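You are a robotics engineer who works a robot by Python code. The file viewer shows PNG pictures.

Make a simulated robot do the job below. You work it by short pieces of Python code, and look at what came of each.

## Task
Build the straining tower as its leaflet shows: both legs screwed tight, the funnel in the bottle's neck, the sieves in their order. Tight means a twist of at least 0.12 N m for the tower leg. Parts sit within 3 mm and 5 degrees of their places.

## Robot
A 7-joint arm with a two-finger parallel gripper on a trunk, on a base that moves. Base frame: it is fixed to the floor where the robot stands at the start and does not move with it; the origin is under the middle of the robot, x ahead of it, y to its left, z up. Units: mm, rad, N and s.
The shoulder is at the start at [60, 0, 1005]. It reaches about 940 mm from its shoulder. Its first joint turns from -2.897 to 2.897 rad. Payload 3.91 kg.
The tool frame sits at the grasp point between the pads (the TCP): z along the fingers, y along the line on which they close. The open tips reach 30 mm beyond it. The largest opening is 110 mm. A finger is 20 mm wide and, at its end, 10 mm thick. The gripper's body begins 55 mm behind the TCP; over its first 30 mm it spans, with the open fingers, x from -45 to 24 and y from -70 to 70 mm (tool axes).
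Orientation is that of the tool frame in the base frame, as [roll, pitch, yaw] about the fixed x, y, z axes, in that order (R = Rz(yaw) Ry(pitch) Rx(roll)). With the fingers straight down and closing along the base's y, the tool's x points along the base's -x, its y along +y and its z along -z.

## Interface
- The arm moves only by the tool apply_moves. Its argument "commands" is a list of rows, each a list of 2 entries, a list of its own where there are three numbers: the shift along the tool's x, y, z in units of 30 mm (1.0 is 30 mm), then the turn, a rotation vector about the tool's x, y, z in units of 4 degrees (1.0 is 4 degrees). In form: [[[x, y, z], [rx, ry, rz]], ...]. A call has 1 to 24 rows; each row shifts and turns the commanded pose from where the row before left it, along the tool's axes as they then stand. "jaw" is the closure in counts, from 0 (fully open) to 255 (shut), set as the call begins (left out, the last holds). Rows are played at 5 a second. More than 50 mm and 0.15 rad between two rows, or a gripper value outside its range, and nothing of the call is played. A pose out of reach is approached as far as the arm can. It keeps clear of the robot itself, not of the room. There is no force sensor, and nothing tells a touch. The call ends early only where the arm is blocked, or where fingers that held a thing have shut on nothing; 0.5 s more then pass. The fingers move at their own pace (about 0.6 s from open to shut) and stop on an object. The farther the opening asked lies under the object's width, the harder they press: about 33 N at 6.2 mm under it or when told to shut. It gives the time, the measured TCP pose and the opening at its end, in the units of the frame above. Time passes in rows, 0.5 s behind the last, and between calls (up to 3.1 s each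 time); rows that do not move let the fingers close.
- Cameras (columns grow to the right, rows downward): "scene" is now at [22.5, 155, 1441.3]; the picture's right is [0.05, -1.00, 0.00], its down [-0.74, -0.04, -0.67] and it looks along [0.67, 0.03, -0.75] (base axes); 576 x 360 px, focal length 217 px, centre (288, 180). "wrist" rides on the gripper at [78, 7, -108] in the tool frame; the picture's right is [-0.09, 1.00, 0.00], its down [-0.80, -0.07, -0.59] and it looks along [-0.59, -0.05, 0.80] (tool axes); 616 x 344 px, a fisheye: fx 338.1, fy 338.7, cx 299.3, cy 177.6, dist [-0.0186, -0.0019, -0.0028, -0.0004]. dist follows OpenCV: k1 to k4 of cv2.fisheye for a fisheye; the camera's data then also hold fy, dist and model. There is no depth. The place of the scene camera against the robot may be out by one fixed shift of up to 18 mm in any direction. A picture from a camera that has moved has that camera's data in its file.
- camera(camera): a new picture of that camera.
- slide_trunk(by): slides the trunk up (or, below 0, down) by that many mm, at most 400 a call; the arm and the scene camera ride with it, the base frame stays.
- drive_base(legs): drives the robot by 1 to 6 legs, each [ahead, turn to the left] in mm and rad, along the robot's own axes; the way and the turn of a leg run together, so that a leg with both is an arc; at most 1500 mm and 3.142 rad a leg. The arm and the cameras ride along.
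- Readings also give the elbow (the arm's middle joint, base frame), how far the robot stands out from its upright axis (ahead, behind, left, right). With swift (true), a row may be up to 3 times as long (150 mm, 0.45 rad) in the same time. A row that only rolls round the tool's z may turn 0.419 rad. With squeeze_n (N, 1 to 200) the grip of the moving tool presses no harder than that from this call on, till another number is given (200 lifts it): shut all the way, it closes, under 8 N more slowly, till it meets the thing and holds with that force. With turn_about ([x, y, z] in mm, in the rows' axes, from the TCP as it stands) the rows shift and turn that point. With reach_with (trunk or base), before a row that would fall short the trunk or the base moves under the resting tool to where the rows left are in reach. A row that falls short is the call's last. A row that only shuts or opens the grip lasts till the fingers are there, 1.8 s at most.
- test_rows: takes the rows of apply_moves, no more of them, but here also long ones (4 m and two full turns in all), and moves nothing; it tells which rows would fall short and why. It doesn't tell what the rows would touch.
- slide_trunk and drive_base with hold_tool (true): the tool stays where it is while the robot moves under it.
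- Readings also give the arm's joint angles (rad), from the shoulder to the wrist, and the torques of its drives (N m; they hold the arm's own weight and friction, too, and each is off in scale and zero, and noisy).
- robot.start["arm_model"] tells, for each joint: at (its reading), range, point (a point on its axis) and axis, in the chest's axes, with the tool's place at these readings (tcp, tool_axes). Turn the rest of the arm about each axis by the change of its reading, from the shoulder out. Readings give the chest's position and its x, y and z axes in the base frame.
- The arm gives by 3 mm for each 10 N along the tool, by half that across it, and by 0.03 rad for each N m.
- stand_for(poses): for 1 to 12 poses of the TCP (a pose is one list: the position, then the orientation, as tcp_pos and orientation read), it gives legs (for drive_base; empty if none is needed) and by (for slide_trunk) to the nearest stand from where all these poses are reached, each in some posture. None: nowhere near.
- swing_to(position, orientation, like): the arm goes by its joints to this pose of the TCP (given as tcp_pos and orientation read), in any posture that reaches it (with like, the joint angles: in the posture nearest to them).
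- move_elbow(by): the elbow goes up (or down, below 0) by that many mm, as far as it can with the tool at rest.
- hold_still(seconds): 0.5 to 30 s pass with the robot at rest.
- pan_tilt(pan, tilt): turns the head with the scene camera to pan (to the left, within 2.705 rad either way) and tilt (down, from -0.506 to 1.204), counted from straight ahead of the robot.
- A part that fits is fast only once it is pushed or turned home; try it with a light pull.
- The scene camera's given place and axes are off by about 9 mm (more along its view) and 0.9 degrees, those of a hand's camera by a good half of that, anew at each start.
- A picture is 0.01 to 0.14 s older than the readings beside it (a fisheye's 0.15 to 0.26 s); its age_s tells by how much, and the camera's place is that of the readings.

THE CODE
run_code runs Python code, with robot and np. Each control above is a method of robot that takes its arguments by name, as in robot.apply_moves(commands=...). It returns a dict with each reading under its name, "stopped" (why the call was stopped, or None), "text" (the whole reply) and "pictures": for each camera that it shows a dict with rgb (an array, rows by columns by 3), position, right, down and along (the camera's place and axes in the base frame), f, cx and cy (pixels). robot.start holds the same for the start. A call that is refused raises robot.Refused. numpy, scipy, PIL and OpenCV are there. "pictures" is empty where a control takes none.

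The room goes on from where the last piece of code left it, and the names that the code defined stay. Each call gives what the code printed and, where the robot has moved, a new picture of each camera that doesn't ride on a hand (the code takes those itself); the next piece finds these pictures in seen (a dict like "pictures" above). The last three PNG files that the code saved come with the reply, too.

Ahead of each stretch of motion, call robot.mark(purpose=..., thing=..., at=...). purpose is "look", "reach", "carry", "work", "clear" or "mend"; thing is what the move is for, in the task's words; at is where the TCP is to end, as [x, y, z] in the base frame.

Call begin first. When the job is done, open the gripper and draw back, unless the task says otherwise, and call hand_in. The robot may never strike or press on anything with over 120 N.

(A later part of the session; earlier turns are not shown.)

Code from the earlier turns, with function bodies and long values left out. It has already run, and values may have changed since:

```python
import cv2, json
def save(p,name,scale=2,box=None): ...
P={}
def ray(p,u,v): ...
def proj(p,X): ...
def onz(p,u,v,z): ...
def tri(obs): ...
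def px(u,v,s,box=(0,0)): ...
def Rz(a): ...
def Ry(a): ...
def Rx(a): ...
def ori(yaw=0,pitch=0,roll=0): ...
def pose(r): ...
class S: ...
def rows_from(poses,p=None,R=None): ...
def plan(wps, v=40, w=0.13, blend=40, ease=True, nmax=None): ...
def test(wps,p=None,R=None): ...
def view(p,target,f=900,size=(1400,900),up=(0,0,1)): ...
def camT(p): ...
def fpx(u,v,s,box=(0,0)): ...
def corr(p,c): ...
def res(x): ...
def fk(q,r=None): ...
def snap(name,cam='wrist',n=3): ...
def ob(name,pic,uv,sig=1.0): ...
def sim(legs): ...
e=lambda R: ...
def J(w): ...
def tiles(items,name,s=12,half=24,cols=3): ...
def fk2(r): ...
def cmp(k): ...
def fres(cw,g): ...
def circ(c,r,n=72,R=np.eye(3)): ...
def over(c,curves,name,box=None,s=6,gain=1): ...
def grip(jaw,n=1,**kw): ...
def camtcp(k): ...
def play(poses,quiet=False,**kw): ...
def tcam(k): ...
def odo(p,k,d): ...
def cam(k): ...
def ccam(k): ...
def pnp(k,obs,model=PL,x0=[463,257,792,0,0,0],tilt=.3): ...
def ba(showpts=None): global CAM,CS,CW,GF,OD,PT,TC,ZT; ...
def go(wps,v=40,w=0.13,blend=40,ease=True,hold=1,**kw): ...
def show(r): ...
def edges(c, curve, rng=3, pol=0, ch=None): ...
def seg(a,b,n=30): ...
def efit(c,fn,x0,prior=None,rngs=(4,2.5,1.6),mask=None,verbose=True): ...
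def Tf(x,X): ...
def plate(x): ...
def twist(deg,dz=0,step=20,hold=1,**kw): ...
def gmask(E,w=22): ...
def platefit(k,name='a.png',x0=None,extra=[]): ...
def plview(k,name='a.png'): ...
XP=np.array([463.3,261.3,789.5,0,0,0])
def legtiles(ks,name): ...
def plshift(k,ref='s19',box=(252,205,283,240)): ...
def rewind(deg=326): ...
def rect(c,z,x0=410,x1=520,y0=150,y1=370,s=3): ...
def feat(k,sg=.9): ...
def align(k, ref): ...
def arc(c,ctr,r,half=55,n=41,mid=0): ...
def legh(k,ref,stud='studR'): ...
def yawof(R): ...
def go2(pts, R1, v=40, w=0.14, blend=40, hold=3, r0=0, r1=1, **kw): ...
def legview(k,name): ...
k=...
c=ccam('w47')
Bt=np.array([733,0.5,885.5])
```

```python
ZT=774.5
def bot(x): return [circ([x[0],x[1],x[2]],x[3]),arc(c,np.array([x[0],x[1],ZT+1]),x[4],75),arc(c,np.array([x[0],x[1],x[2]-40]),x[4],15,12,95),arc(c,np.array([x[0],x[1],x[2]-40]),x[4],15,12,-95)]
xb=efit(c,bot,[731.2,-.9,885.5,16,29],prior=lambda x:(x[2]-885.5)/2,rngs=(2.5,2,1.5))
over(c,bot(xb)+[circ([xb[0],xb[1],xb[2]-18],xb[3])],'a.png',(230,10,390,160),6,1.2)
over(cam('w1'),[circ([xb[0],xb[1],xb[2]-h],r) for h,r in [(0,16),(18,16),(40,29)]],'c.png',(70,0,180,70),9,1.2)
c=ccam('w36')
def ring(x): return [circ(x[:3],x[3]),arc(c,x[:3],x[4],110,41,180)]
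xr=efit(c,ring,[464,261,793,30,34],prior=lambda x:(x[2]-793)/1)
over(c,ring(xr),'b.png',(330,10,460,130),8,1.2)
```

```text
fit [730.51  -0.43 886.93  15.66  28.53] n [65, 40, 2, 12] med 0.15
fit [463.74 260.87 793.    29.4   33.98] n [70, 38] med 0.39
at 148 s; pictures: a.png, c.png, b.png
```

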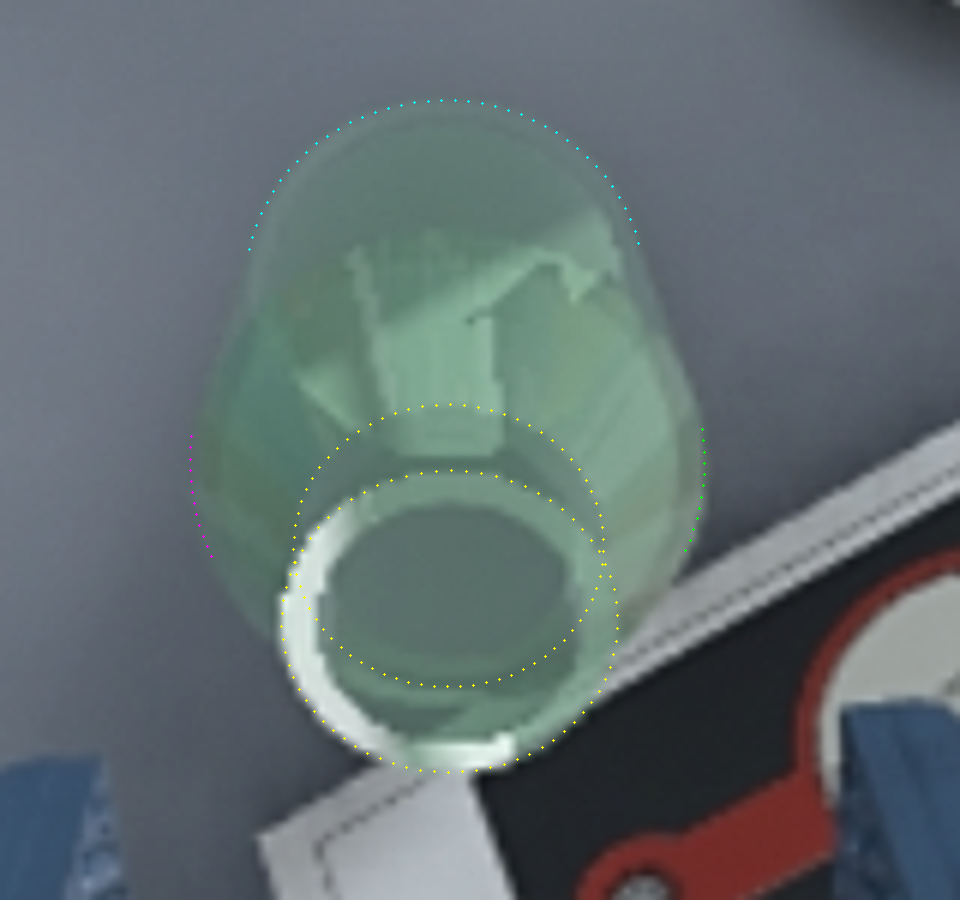

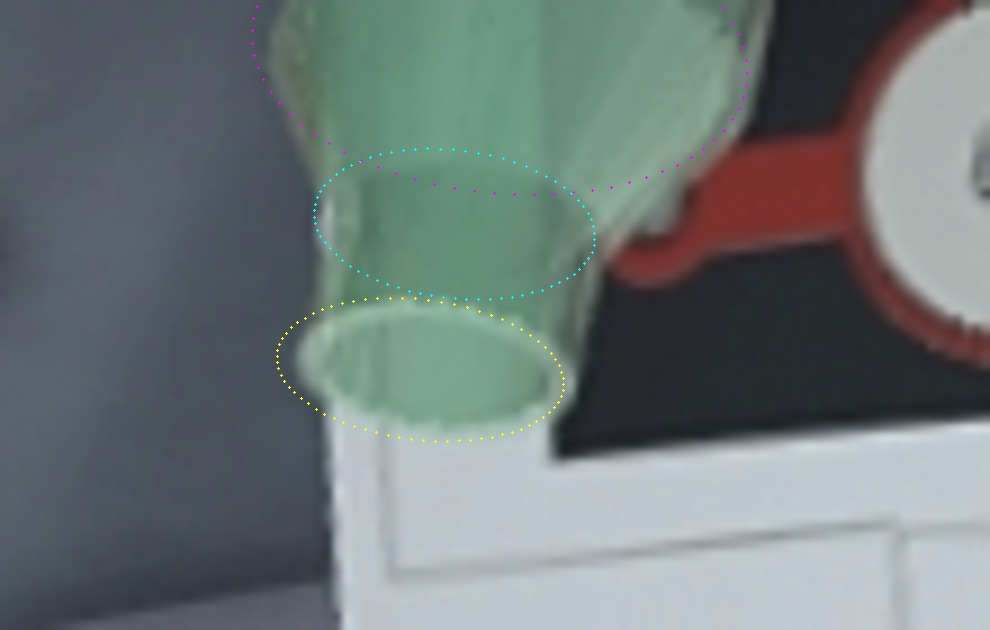

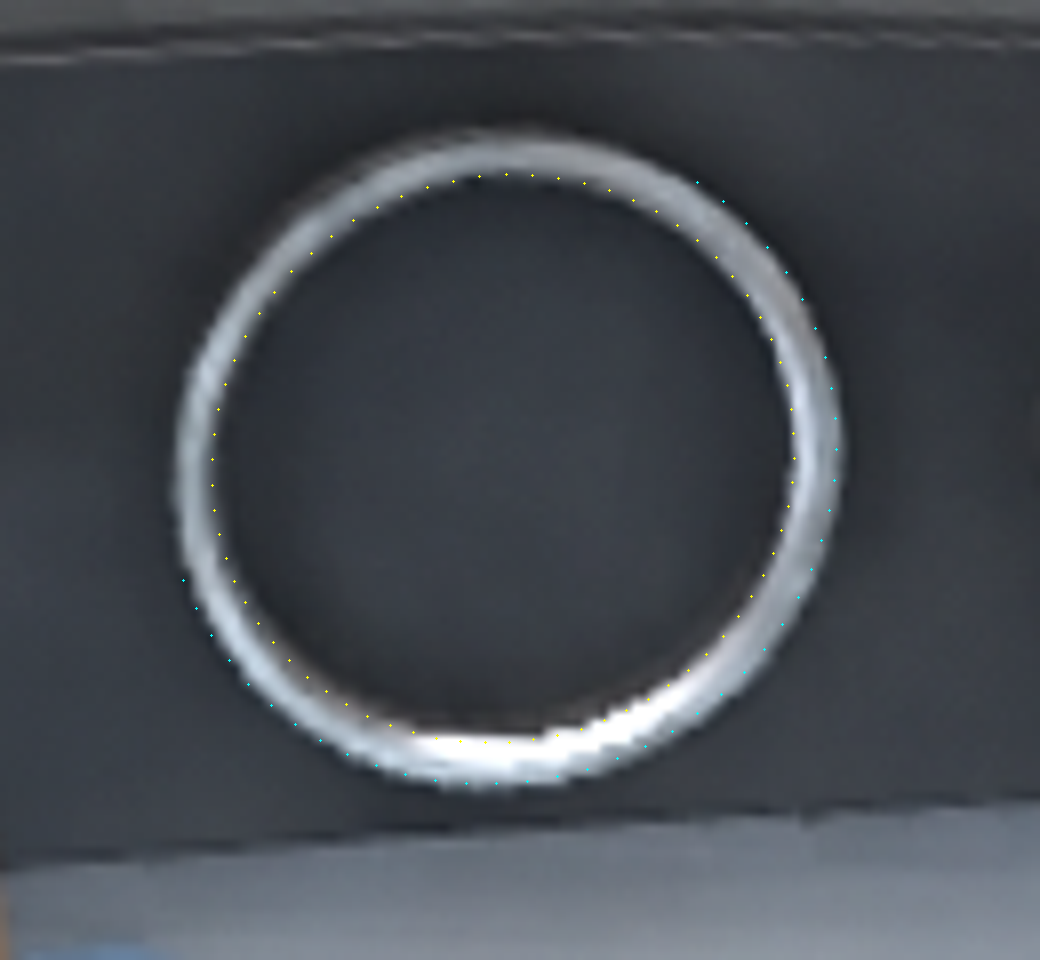

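```python
go([([730.7,-.5,925],S.R),([730.7,-.5,900],S.R)],v=22,blend=15,hold=0)
grip(255,n=4);snap('w48');c=ccam('w48')
def fmask(w):
    # pixels not covered by the fingers or the hand at opening w
    M=np.zeros((344,616),np.uint8)
    for s in (-1,1):
        X=[[x,s*(w/2+y),z] for x in (-10,10) for y,z in [(0,30.5),(10,30.5),(18,5),(0,-50),(20,-50)]]
        cv2.fillConvexPoly(M,cv2.convexHull(proj(TC,X).astype(np.int32)),1)
    M[240:]=1;M=cv2.dilate(M,np.ones((5,5),np.uint8))
    return lambda E:M[np.clip(E[:,1].round().astype(int),0,343),np.clip(E[:,0].round().astype(int),0,615)]==0
xb2=efit(c,bot,xb,prior=lambda x:np.r_[(x[2]-886)/2,(x[3]-15.6)/.2],mask=fmask(31),rngs=(3,2,1.5))
over(c,bot(xb2),'a.png',(200,0,420,210),5,1.2)
```

```text
t 149.3 cmd [730.7  -0.5 900. ] err [1.  1.8 0.6] fk [4.1 0.9 1. ] rot [-0.03  0.01  0.1 ] w 56.3
  q [1.049, 0.817, 0.377, 1.302, -0.312, 1.079, 0.225] tq [0.27, -21.77, 1.95, -6.57, -0.06, -0.09, 0.03]
t 150.5 cmd [730.7  -0.5 900. ] err [1.6 0.4 2.6] fk [4.3 0.3 2.1] rot [ 0.01 -0.19  0.1 ] w 30.6
  q [1.052, 0.817, 0.379, 1.3, -0.309, 1.08, 0.222] tq [0.29, -20.2, 1.46, -6.41, -0.29, -0.13, 0.04]
fit [729.14   0.33 887.05  15.44  28.21] n [45, 34, 5, 5] med 0.24
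at 151 s; pictures: scene, a.png
```

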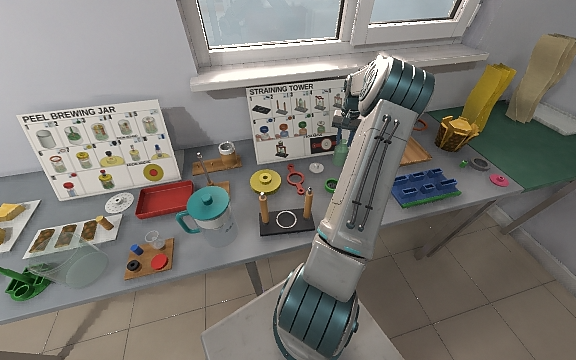

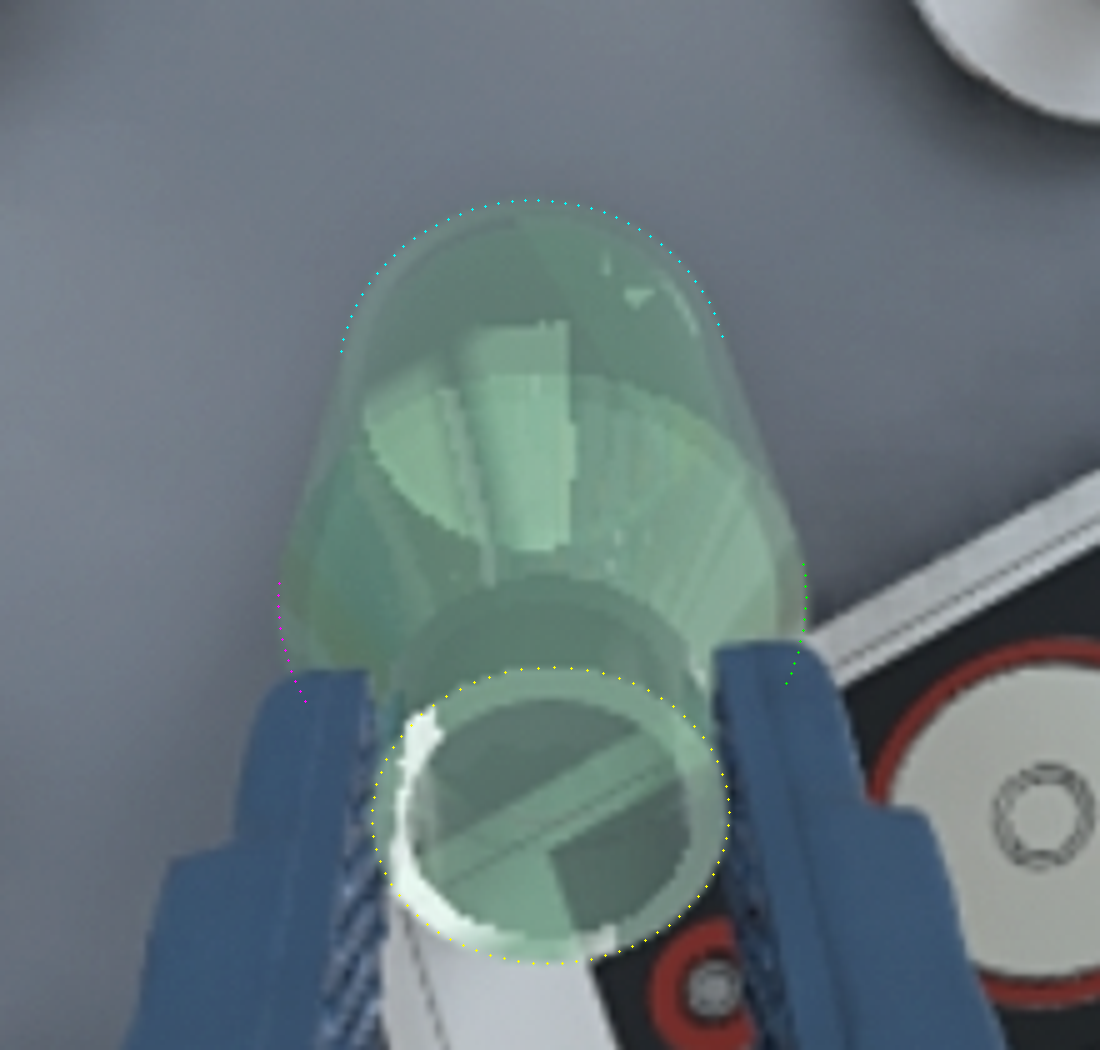

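```python
robot.mark(purpose='carry',thing='bottle',at=[465.4,261,916])
go2([[730.7,-.5,962],[575,258,962],[465.4,261,950],[465.4,261,927]],25,v=34,blend=35,r0=.12,r1=.85)
snap('w49');c=ccam('w49');cmp('w49')
def botT(x): # bottle in the tool frame: bottom xy, top xy, bottom z
    b=np.array([x[0],x[1],x[4]]);t=np.array([x[2],x[3],x[4]-111.5]);m=b+(t-b)*.64
    return [circ(t,15.5),arc(TC,b,28.35,80),arc(TC,m,28.35,15,12,92),arc(TC,m,28.35,15,12,-92)]
xt0=efit(tcam('w48'),botT,[1.7,0,1.7,0,125],mask=fmask(31))
xt=efit(tcam('w49'),botT,xt0,mask=fmask(31),rngs=(1.6,1.2))
toW=lambda c,X:np.array(X)@c['R'].T+c['t']
print('bottom',toW(c,[xt[0],xt[1],xt[4]]),toW(c,[xt0[0],xt0[1],xt0[4]]))
over(c,[toW(c,X) for X in botT(xt)]+[circ([463.7,261,794],33.8)]+plate(XP),'a.png',(160,0,460,210),6,1.2)
```

```text
t 154.6 cmd [465.4 261.  927. ] err [ 0.1  0.4 -0.5] fk [ 3.  -0.3  0.7] rot [ 0.09 -0.06  0.26] w 30.6
  q [1.002, 0.054, 0.644, 2.426, -0.051, 0.67, 0.101] tq [0.32, -7.06, 0.11, -6.17, -0.01, 0.09, -0.03]
w49 cam->tcp [465.5 262.  929. ] read [-0.  -0.6 -2.5] fk [ 2.8 -1.4 -1.3] cmd [-0.1 -1.  -2. ] rot read [-0.02  0.04  0.01] fk [-0.04 -0.06  0.02] cmd [-0.11  0.1  -0.25]
fit [  1.8    0.09   1.41  -0.09 125.08] n [45, 35, 6, 4] med 0.19
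fit [  2.77   0.43   1.43  -0.15 125.03] n [43, 27, 6, 6] med 0.21
bottom [462.86  261.611 801.961] [463.826 261.275 801.922]
at 155 s; pictures: scene, a.png
```

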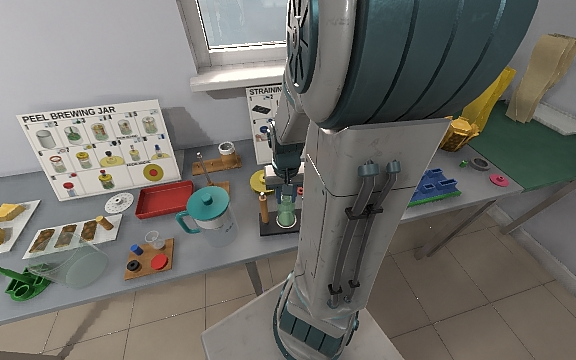

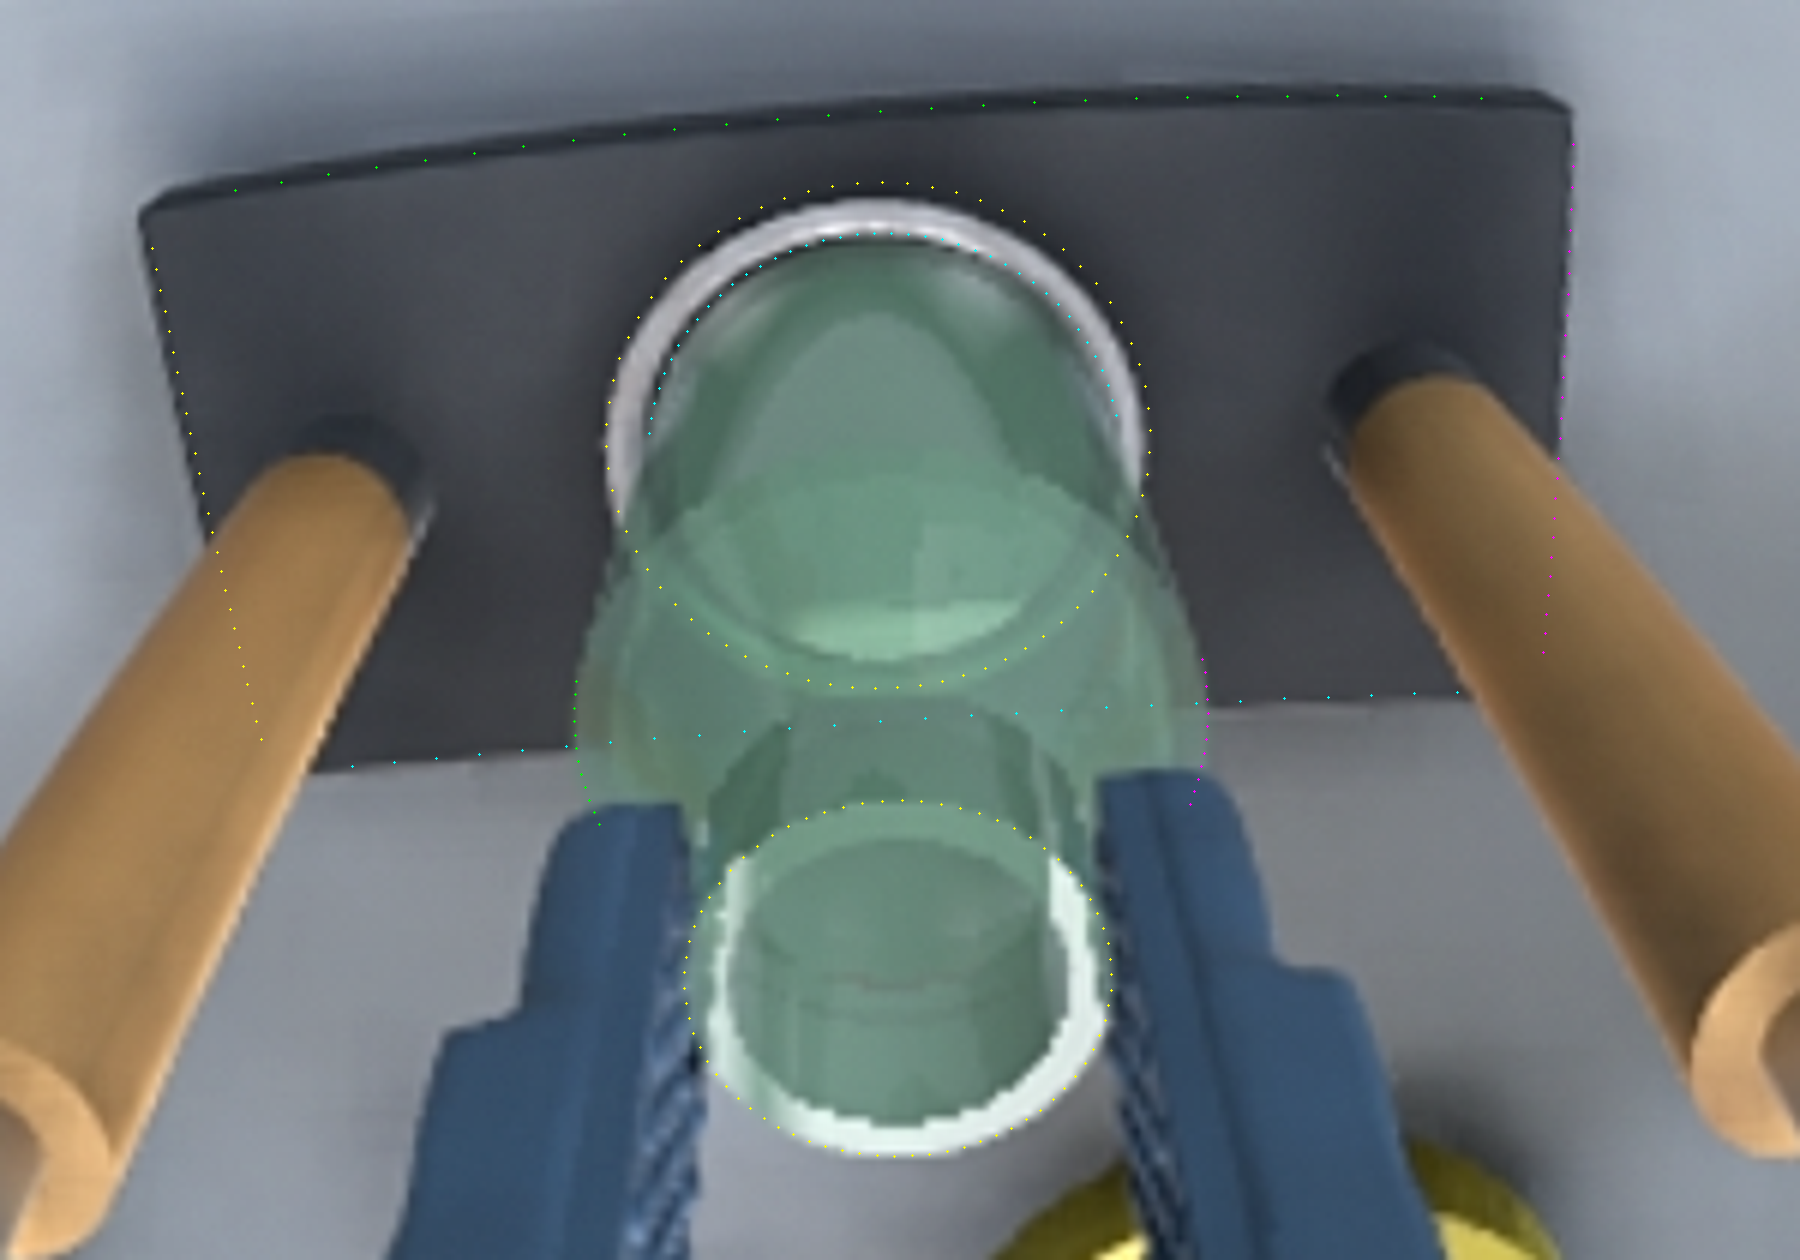

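```python
play([(np.array([466.2,260.6,z]),S.R) for z in [924,921,918,915.5,913.5,913.5,913.5,913.5]])
snap('w50');c=ccam('w50')
over(c,[toW(c,X) for X in botT(xt0)]+[circ([464.6,260.8,794],33.5)]+plate(XP),'a.png',(160,0,460,210),5,1.2)
```

```text
t 156.3 cmd [466.2 260.6 913.5] err [-2.   1.2  4.7] fk [ 2.9 -0.5  5.3] rot [-0.03 -0.17  0.26] w 30.6
  q [0.991, 0.082, 0.639, 2.435, -0.084, 0.639, 0.133] tq [0.18, -4.42, -0.01, -2.98, 0.04, -0.18, 0.06]
at 156 s; pictures: scene, a.png
```

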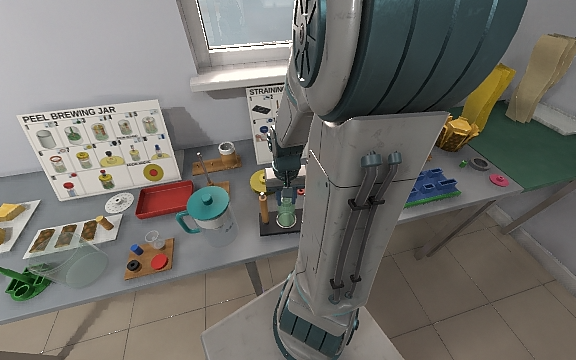

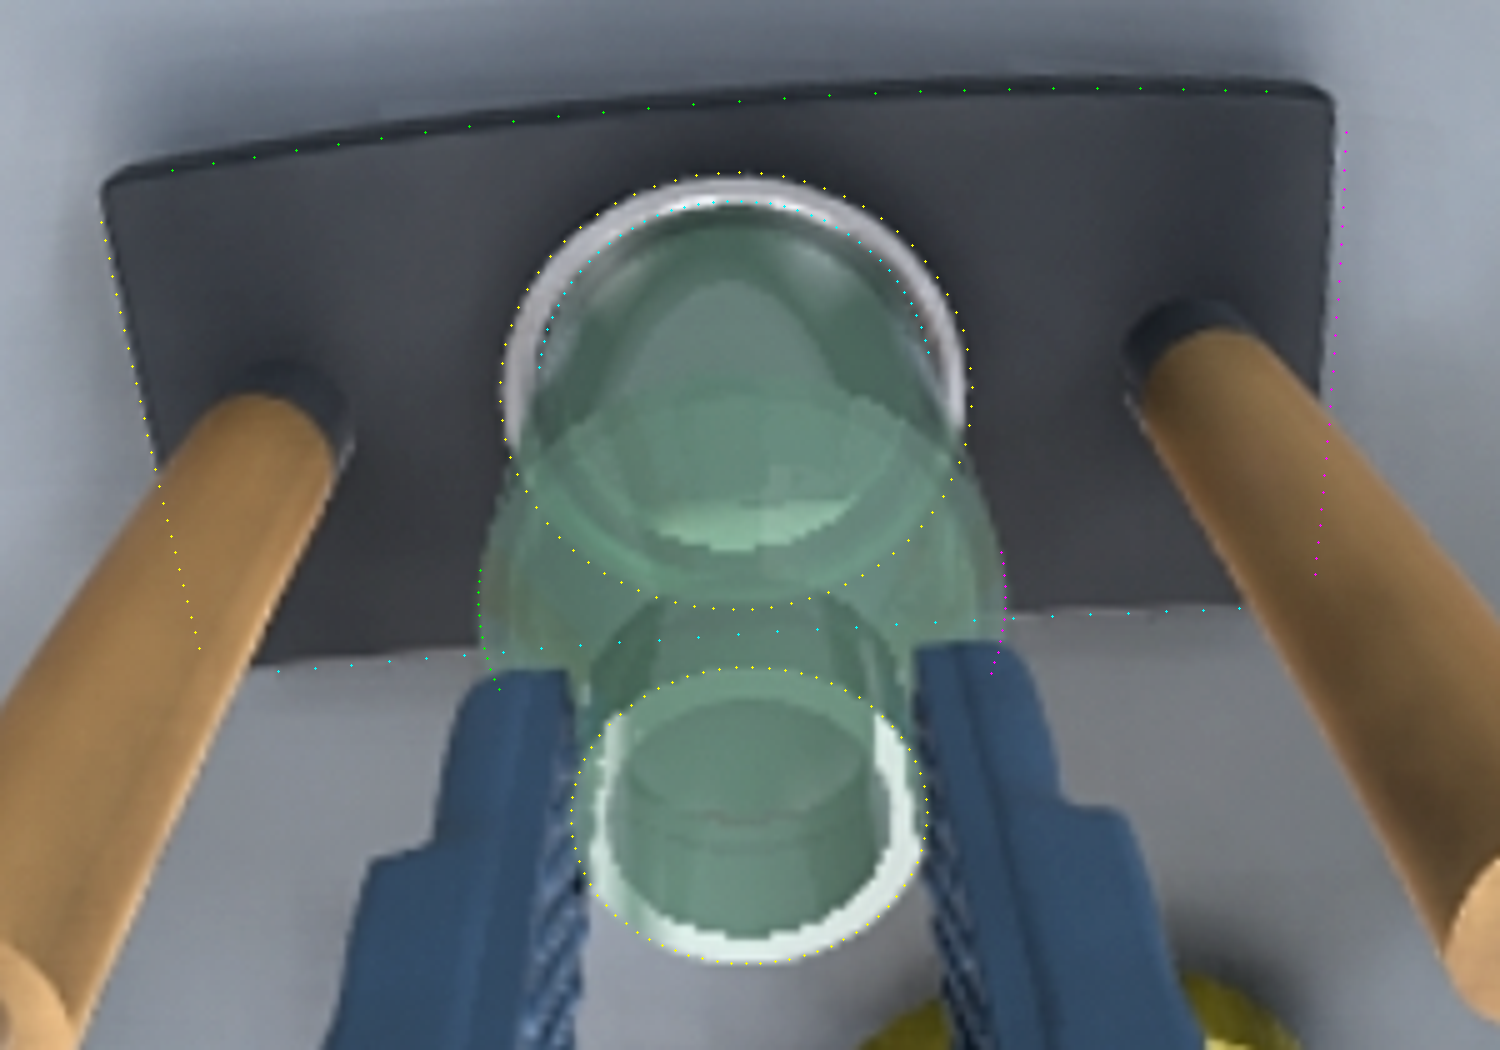

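```python
robot.mark(purpose='clear',thing='bottle',at=[466,261,975])
play([(S.p+[0,0,4],S.R)]*2,jaw=J(50))
robot.mark(purpose='reach',thing='red bridge',at=[657,201.5,806])
go2([[466.2,260.6,968],[560,245,955],[657,201.5,858]],-31,blend=28,r0=.3,jaw=J(66))
snap('w51');c=ccam('w51');cmp('w51');save(P['w51'],'a.png',3);snap('s51','scene');save(P['s51'],'b.png',10,(240,165,340,245))
```

```text
t 157.1 cmd [466.2 260.6 917.5] err [-1.3  0.7  0.3] fk [ 2.1 -0.6 -0.1] rot [-0.03 -0.17  0.26] w 49.8
  q [0.99, 0.084, 0.637, 2.438, -0.084, 0.635, 0.134] tq [-0.37, -6.69, 0.12, -5.33, -0.11, -0.06, 0.07]
t 159.5 cmd [657.  201.5 858. ] err [-1.9  0.2  0.3] fk [ 2.1 -0.1 -0.4] rot [ 0.12 -0.2   0.14] w 65.7
  q [0.827, 0.609, 0.408, 1.861, -0.34, 0.737, 0.73] tq [-0.1, -17.74, 2.1, -5.42, -0.05, -0.08, 0.02]
w51 cam->tcp [655.8 202.1 858.4] read [-0.7 -0.4 -0.1] fk [ 3.3 -0.7 -0.8] cmd [ 1.2 -0.6 -0.4] rot read [ 0.07  0.02 -0.07] fk [0.12 0.04 0.06] cmd [-0.05  0.23 -0.22]
at 160 s; pictures: scene, a.png, b.png
```

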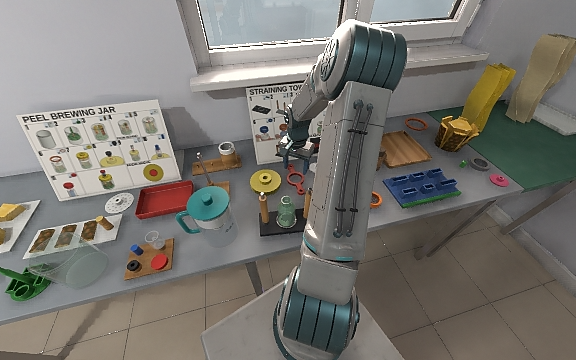

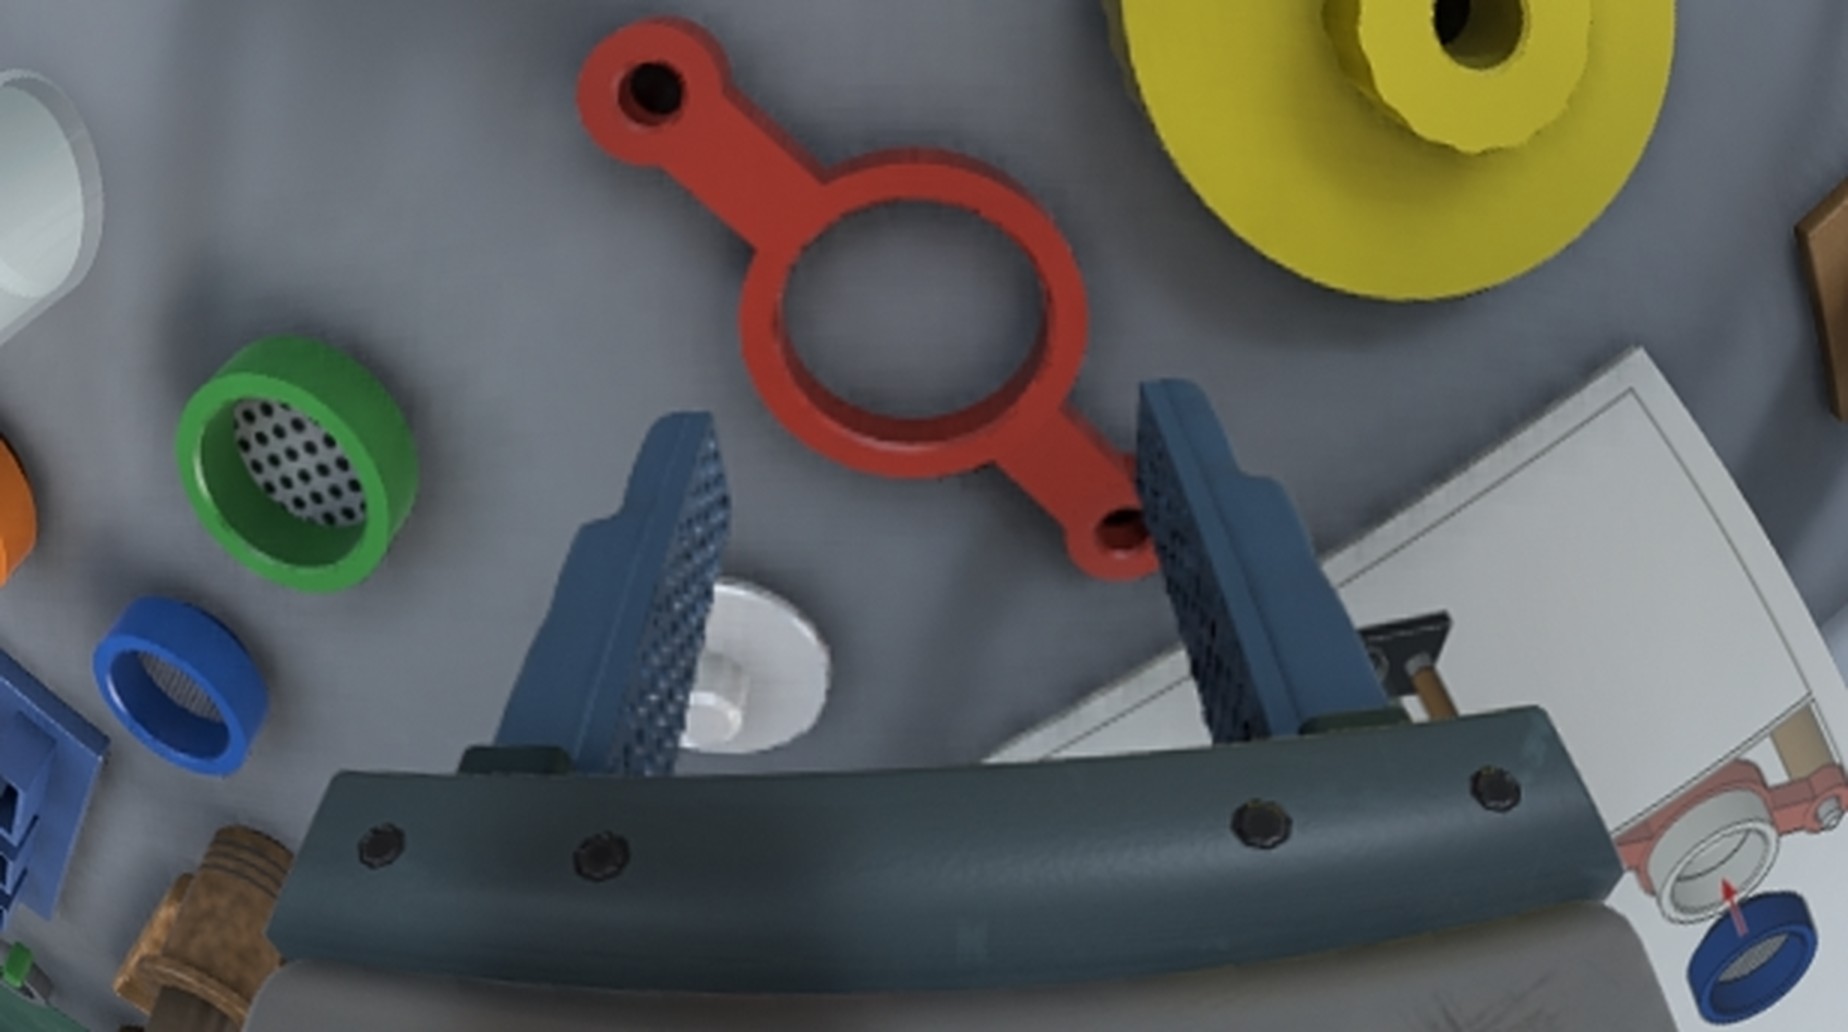

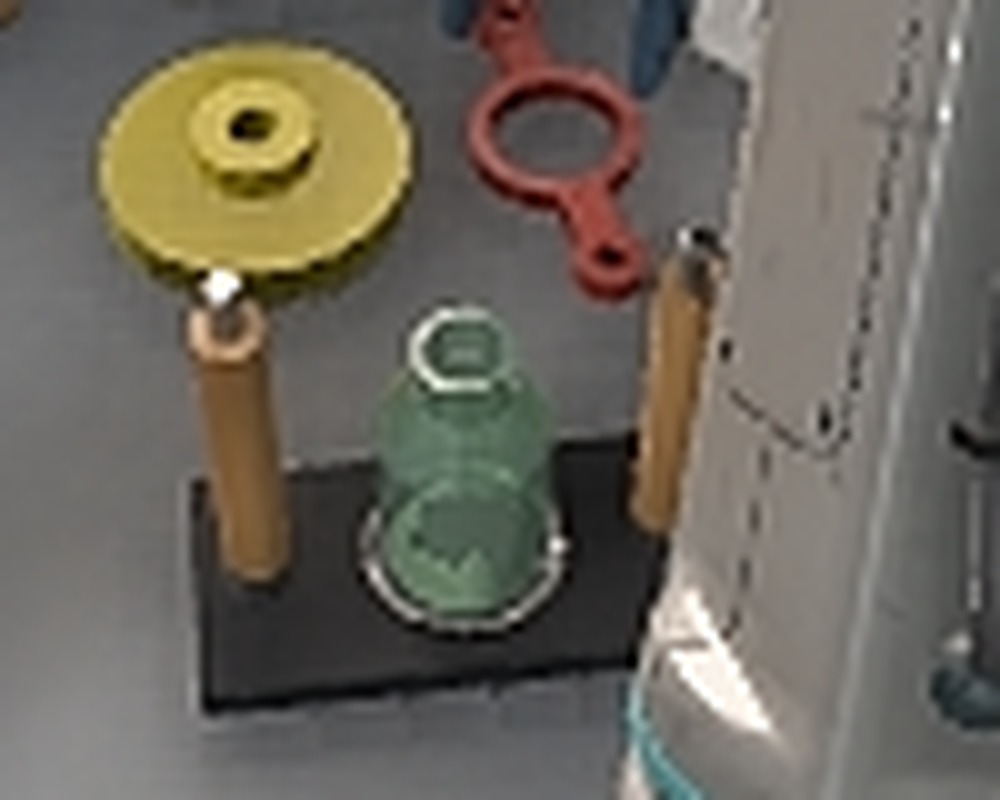

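```python
def brg(x,c):
    T=lambda X:Tf(x,X);a,b,o=T([-67.4,0,0]),T([67.4,0,0]),T([0,0,0])
    return [arc(c,o,x[6],85,41,180),arc(c,o,x[7],75,41,0),arc(c,a,x[8],80,25,180),arc(c,b,x[8],80,25,180),arc(c,a,x[9],70,15,0),arc(c,b,x[9],70,15,0),arc(c,o-[0,0,x[10]],x[6],50,21,0),arc(c,o-[0,0,x[10]],x[7],50,21,180)]
xb=efit(c,lambda x:brg(x,c),[657.5,201.5,785,0,0,9,36.5,29,14,6.5,12],prior=lambda x:x[3:5]/.1,mask=fmask(66),rngs=(4,3,2,1.5))
over(c,brg(xb,c),'a.png',(170,0,410,210),6,1.2)
c2=ccam('w22');efit(c2,lambda x:brg(x,c2),xb,prior=lambda x:np.r_[x[3:5]/.1,(x[6:]-xb[6:])/.3],mask=fmask(22),rngs=(3,2,1.5))
over(c2,[],'b.png',(130,140,250,265),7,1.2)
```

```text
fit [655.21 200.4  787.94  -0.     0.07   8.74  33.58  26.94  13.37   6.7   13.12] n [35, 39, 21, 14, 14, 9, 14, 21] med 0.12
fit [653.37 200.67 787.11   0.    -0.     8.71  33.5   27.27  13.41   6.63  12.75] n [15, 41, 13, 0, 15, 0, 15, 21] med 0.13
at 160 s; pictures: a.png, b.png
```

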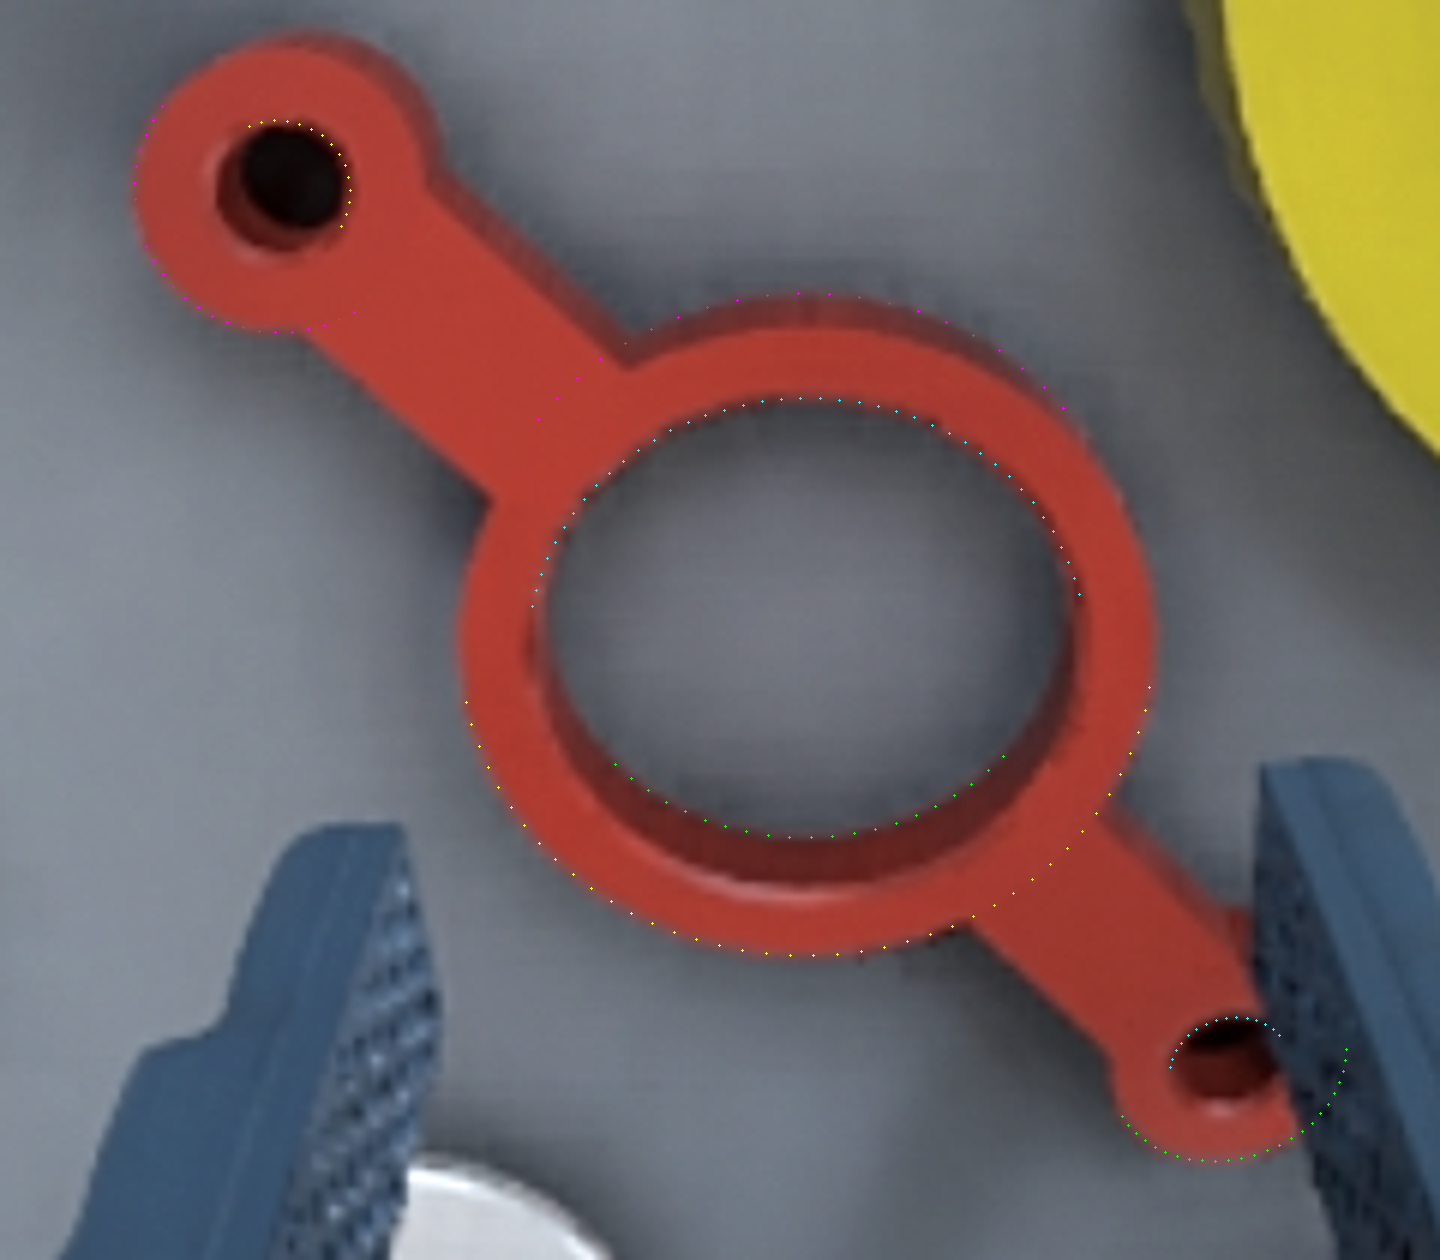

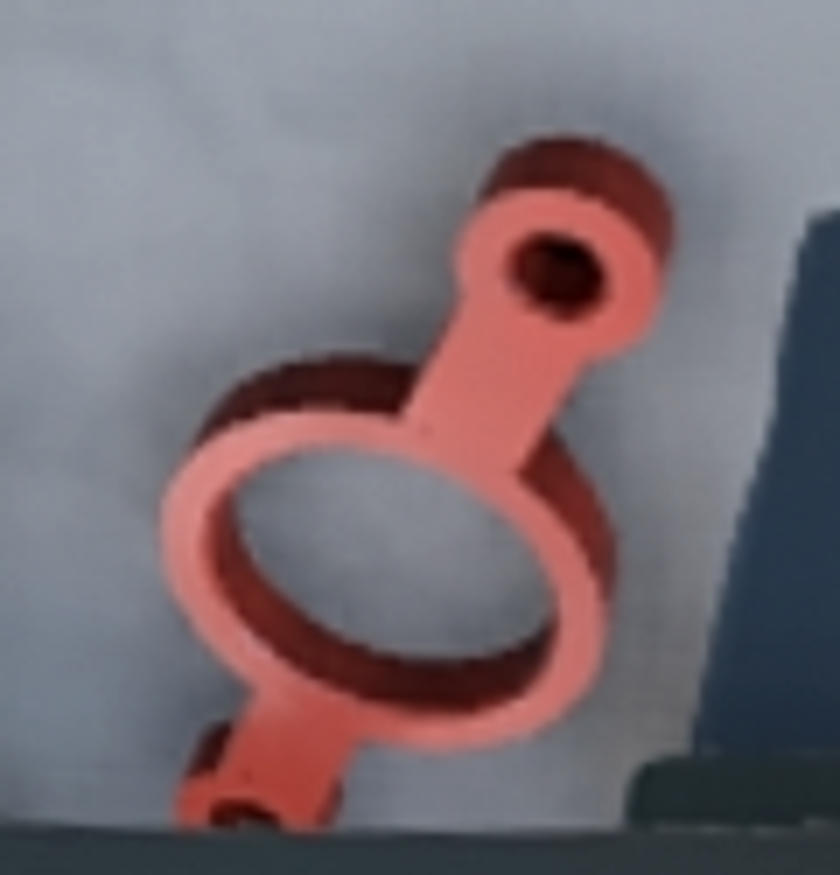

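```python
go([([655.2,200.4,836],S.R),([655.2,200.4,806.7],S.R)],v=16,blend=10,hold=0,jaw=J(82))
grip(255,n=4);snap('w52');c=ccam('w52')
def brgfit(k,x0,name):
    c=ccam(k);x=efit(c,lambda x:brg(np.r_[x,xb[6:]],c),x0[:6],prior=lambda x:x[3:5]/2,mask=fmask(67),rngs=(4,3,2,1.5))
    over(c,brg(np.r_[x,xb[6:]],c),name,(130,0,490,260),4.5,1.2)
    H=[(Tf(x,[s*67.4,0,0])-c['t'])@c['R'] for s in (-1,0,1)];print('holes in tool',H);return x,np.array(H)
x52,H52=brgfit('w52',xb,'a.png')
```

```text
t 160.9 cmd [655.2 200.4 806.7] err [-0.2  0.9  1.2] fk [2.5 1.3 0.9] rot [ 0.04 -0.22  0.31] w 81.7
  q [0.801, 0.7, 0.374, 1.878, -0.403, 0.635, 0.78] tq [0.29, -18.4, 2.07, -4.91, -0.07, -0.07, 0.05]
t 162.0 cmd [655.2 200.4 806.7] err [-0.3  0.7  1.3] fk [2.8 1.1 1.8] rot [-0.07 -0.29  0.31] w 66.4
  q [0.799, 0.698, 0.372, 1.878, -0.403, 0.635, 0.78] tq [-0.07, -18.2, 2.13, -5.18, -0.01, -0.02, 0.05]
fit [655.71 200.28 786.52  -0.03   0.45   8.46] n [32, 34, 21, 0, 13, 8, 16, 21] med 0.28
holes in tool [array([ 51.855, -42.415,  19.351]), array([-0.429,  0.111, 20.18 ]), array([-52.713,  42.637,  21.009])]
at 162 s; pictures: scene, a.png
```

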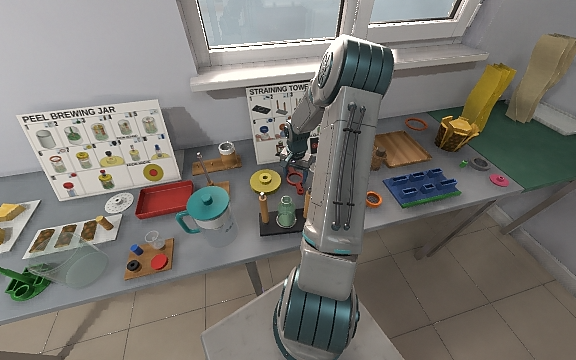

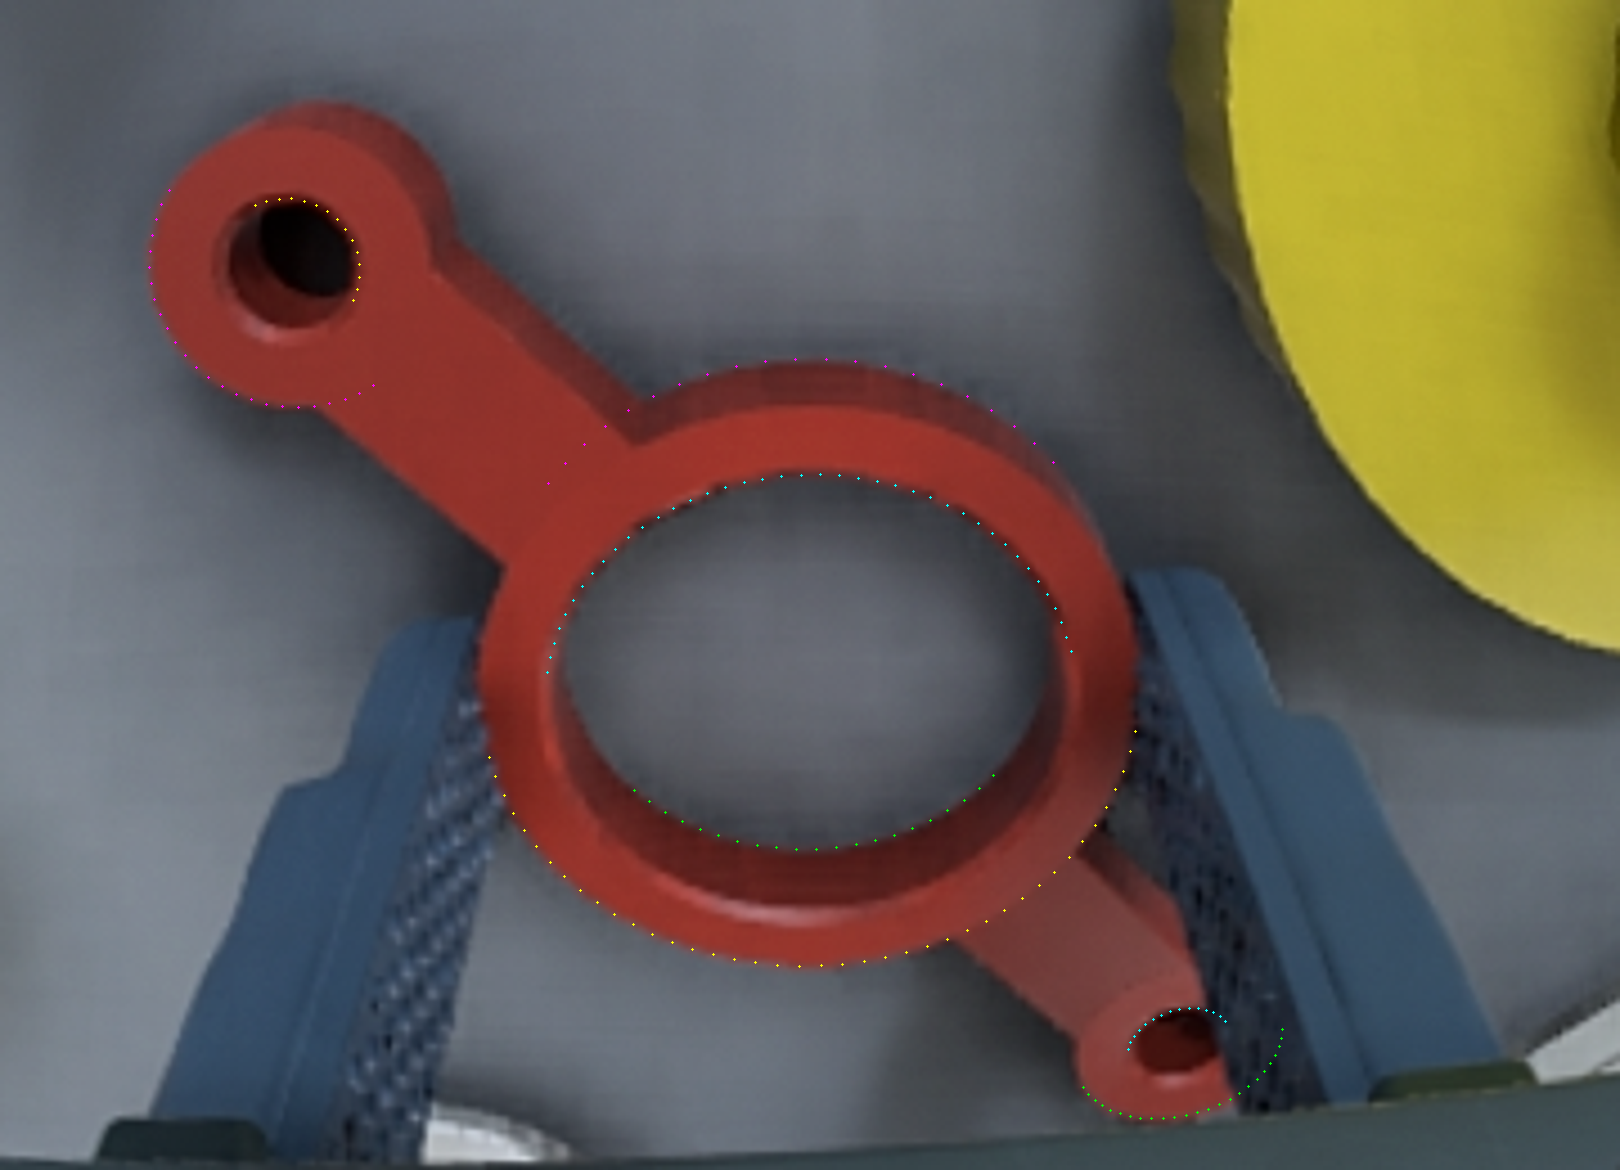

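```python
robot.mark(purpose='carry',thing='red bridge',at=[463.8,260.7,957])
go2([[655.2,200.4,870],[590,222,1005],[463.7,260.6,1010],[463.7,260.6,990]],50.65+31,v=36,blend=30,r0=.15,r1=.88)
snap('w53');c=ccam('w53');cmp('w53')
x53,H53=brgfit('w53',np.r_[toW(c,H52[1]),0,0,90],'b.png')
pins=[np.array([463.8,193.5,943.5]),np.array([463.9,328.3,943.5])]
over(c,[circ(p-[0,0,h],r) for p in pins for h,r in [(0,3.3),(2.5,5.5),(19,11),(154,11)]]+plate(XP)+[circ([463.8,260.9,901],15.5)],'a.png',(130,0,490,260),5,1.2)
```

```text
t 165.9 cmd [463.7 260.6 990. ] err [ 1.5 -0.2  0.4] fk [ 2.8 -0.4  1.1] rot [ 0.24 -0.24  0.03] w 66.4
  q [1.244, -0.133, 0.812, 2.34, 0.127, 0.894, -0.979] tq [-0.62, -3.76, -0.85, -6.59, 0.05, -0.11, 0.08]
w53 cam->tcp [463.1 261.1 991.2] read [ 2.1 -0.7 -0.8] fk [ 3.4 -1.  -0.1] cmd [ 0.6 -0.5 -1.2] rot read [ 0.03 -0.07 -0.02] fk [-0.06 -0.01  0.16] cmd [-0.21  0.18 -0.05]
fit [464.25 261.08 969.68   0.27  -0.27  90.23] n [27, 33, 22, 0, 13, 9, 16, 21] med 0.28
holes in tool [array([ 51.401, -42.966,  20.488]), array([-0.621, -0.112, 20.328]), array([-52.642,  42.742,  20.168])]
at 166 s; pictures: scene, b.png, a.png
```

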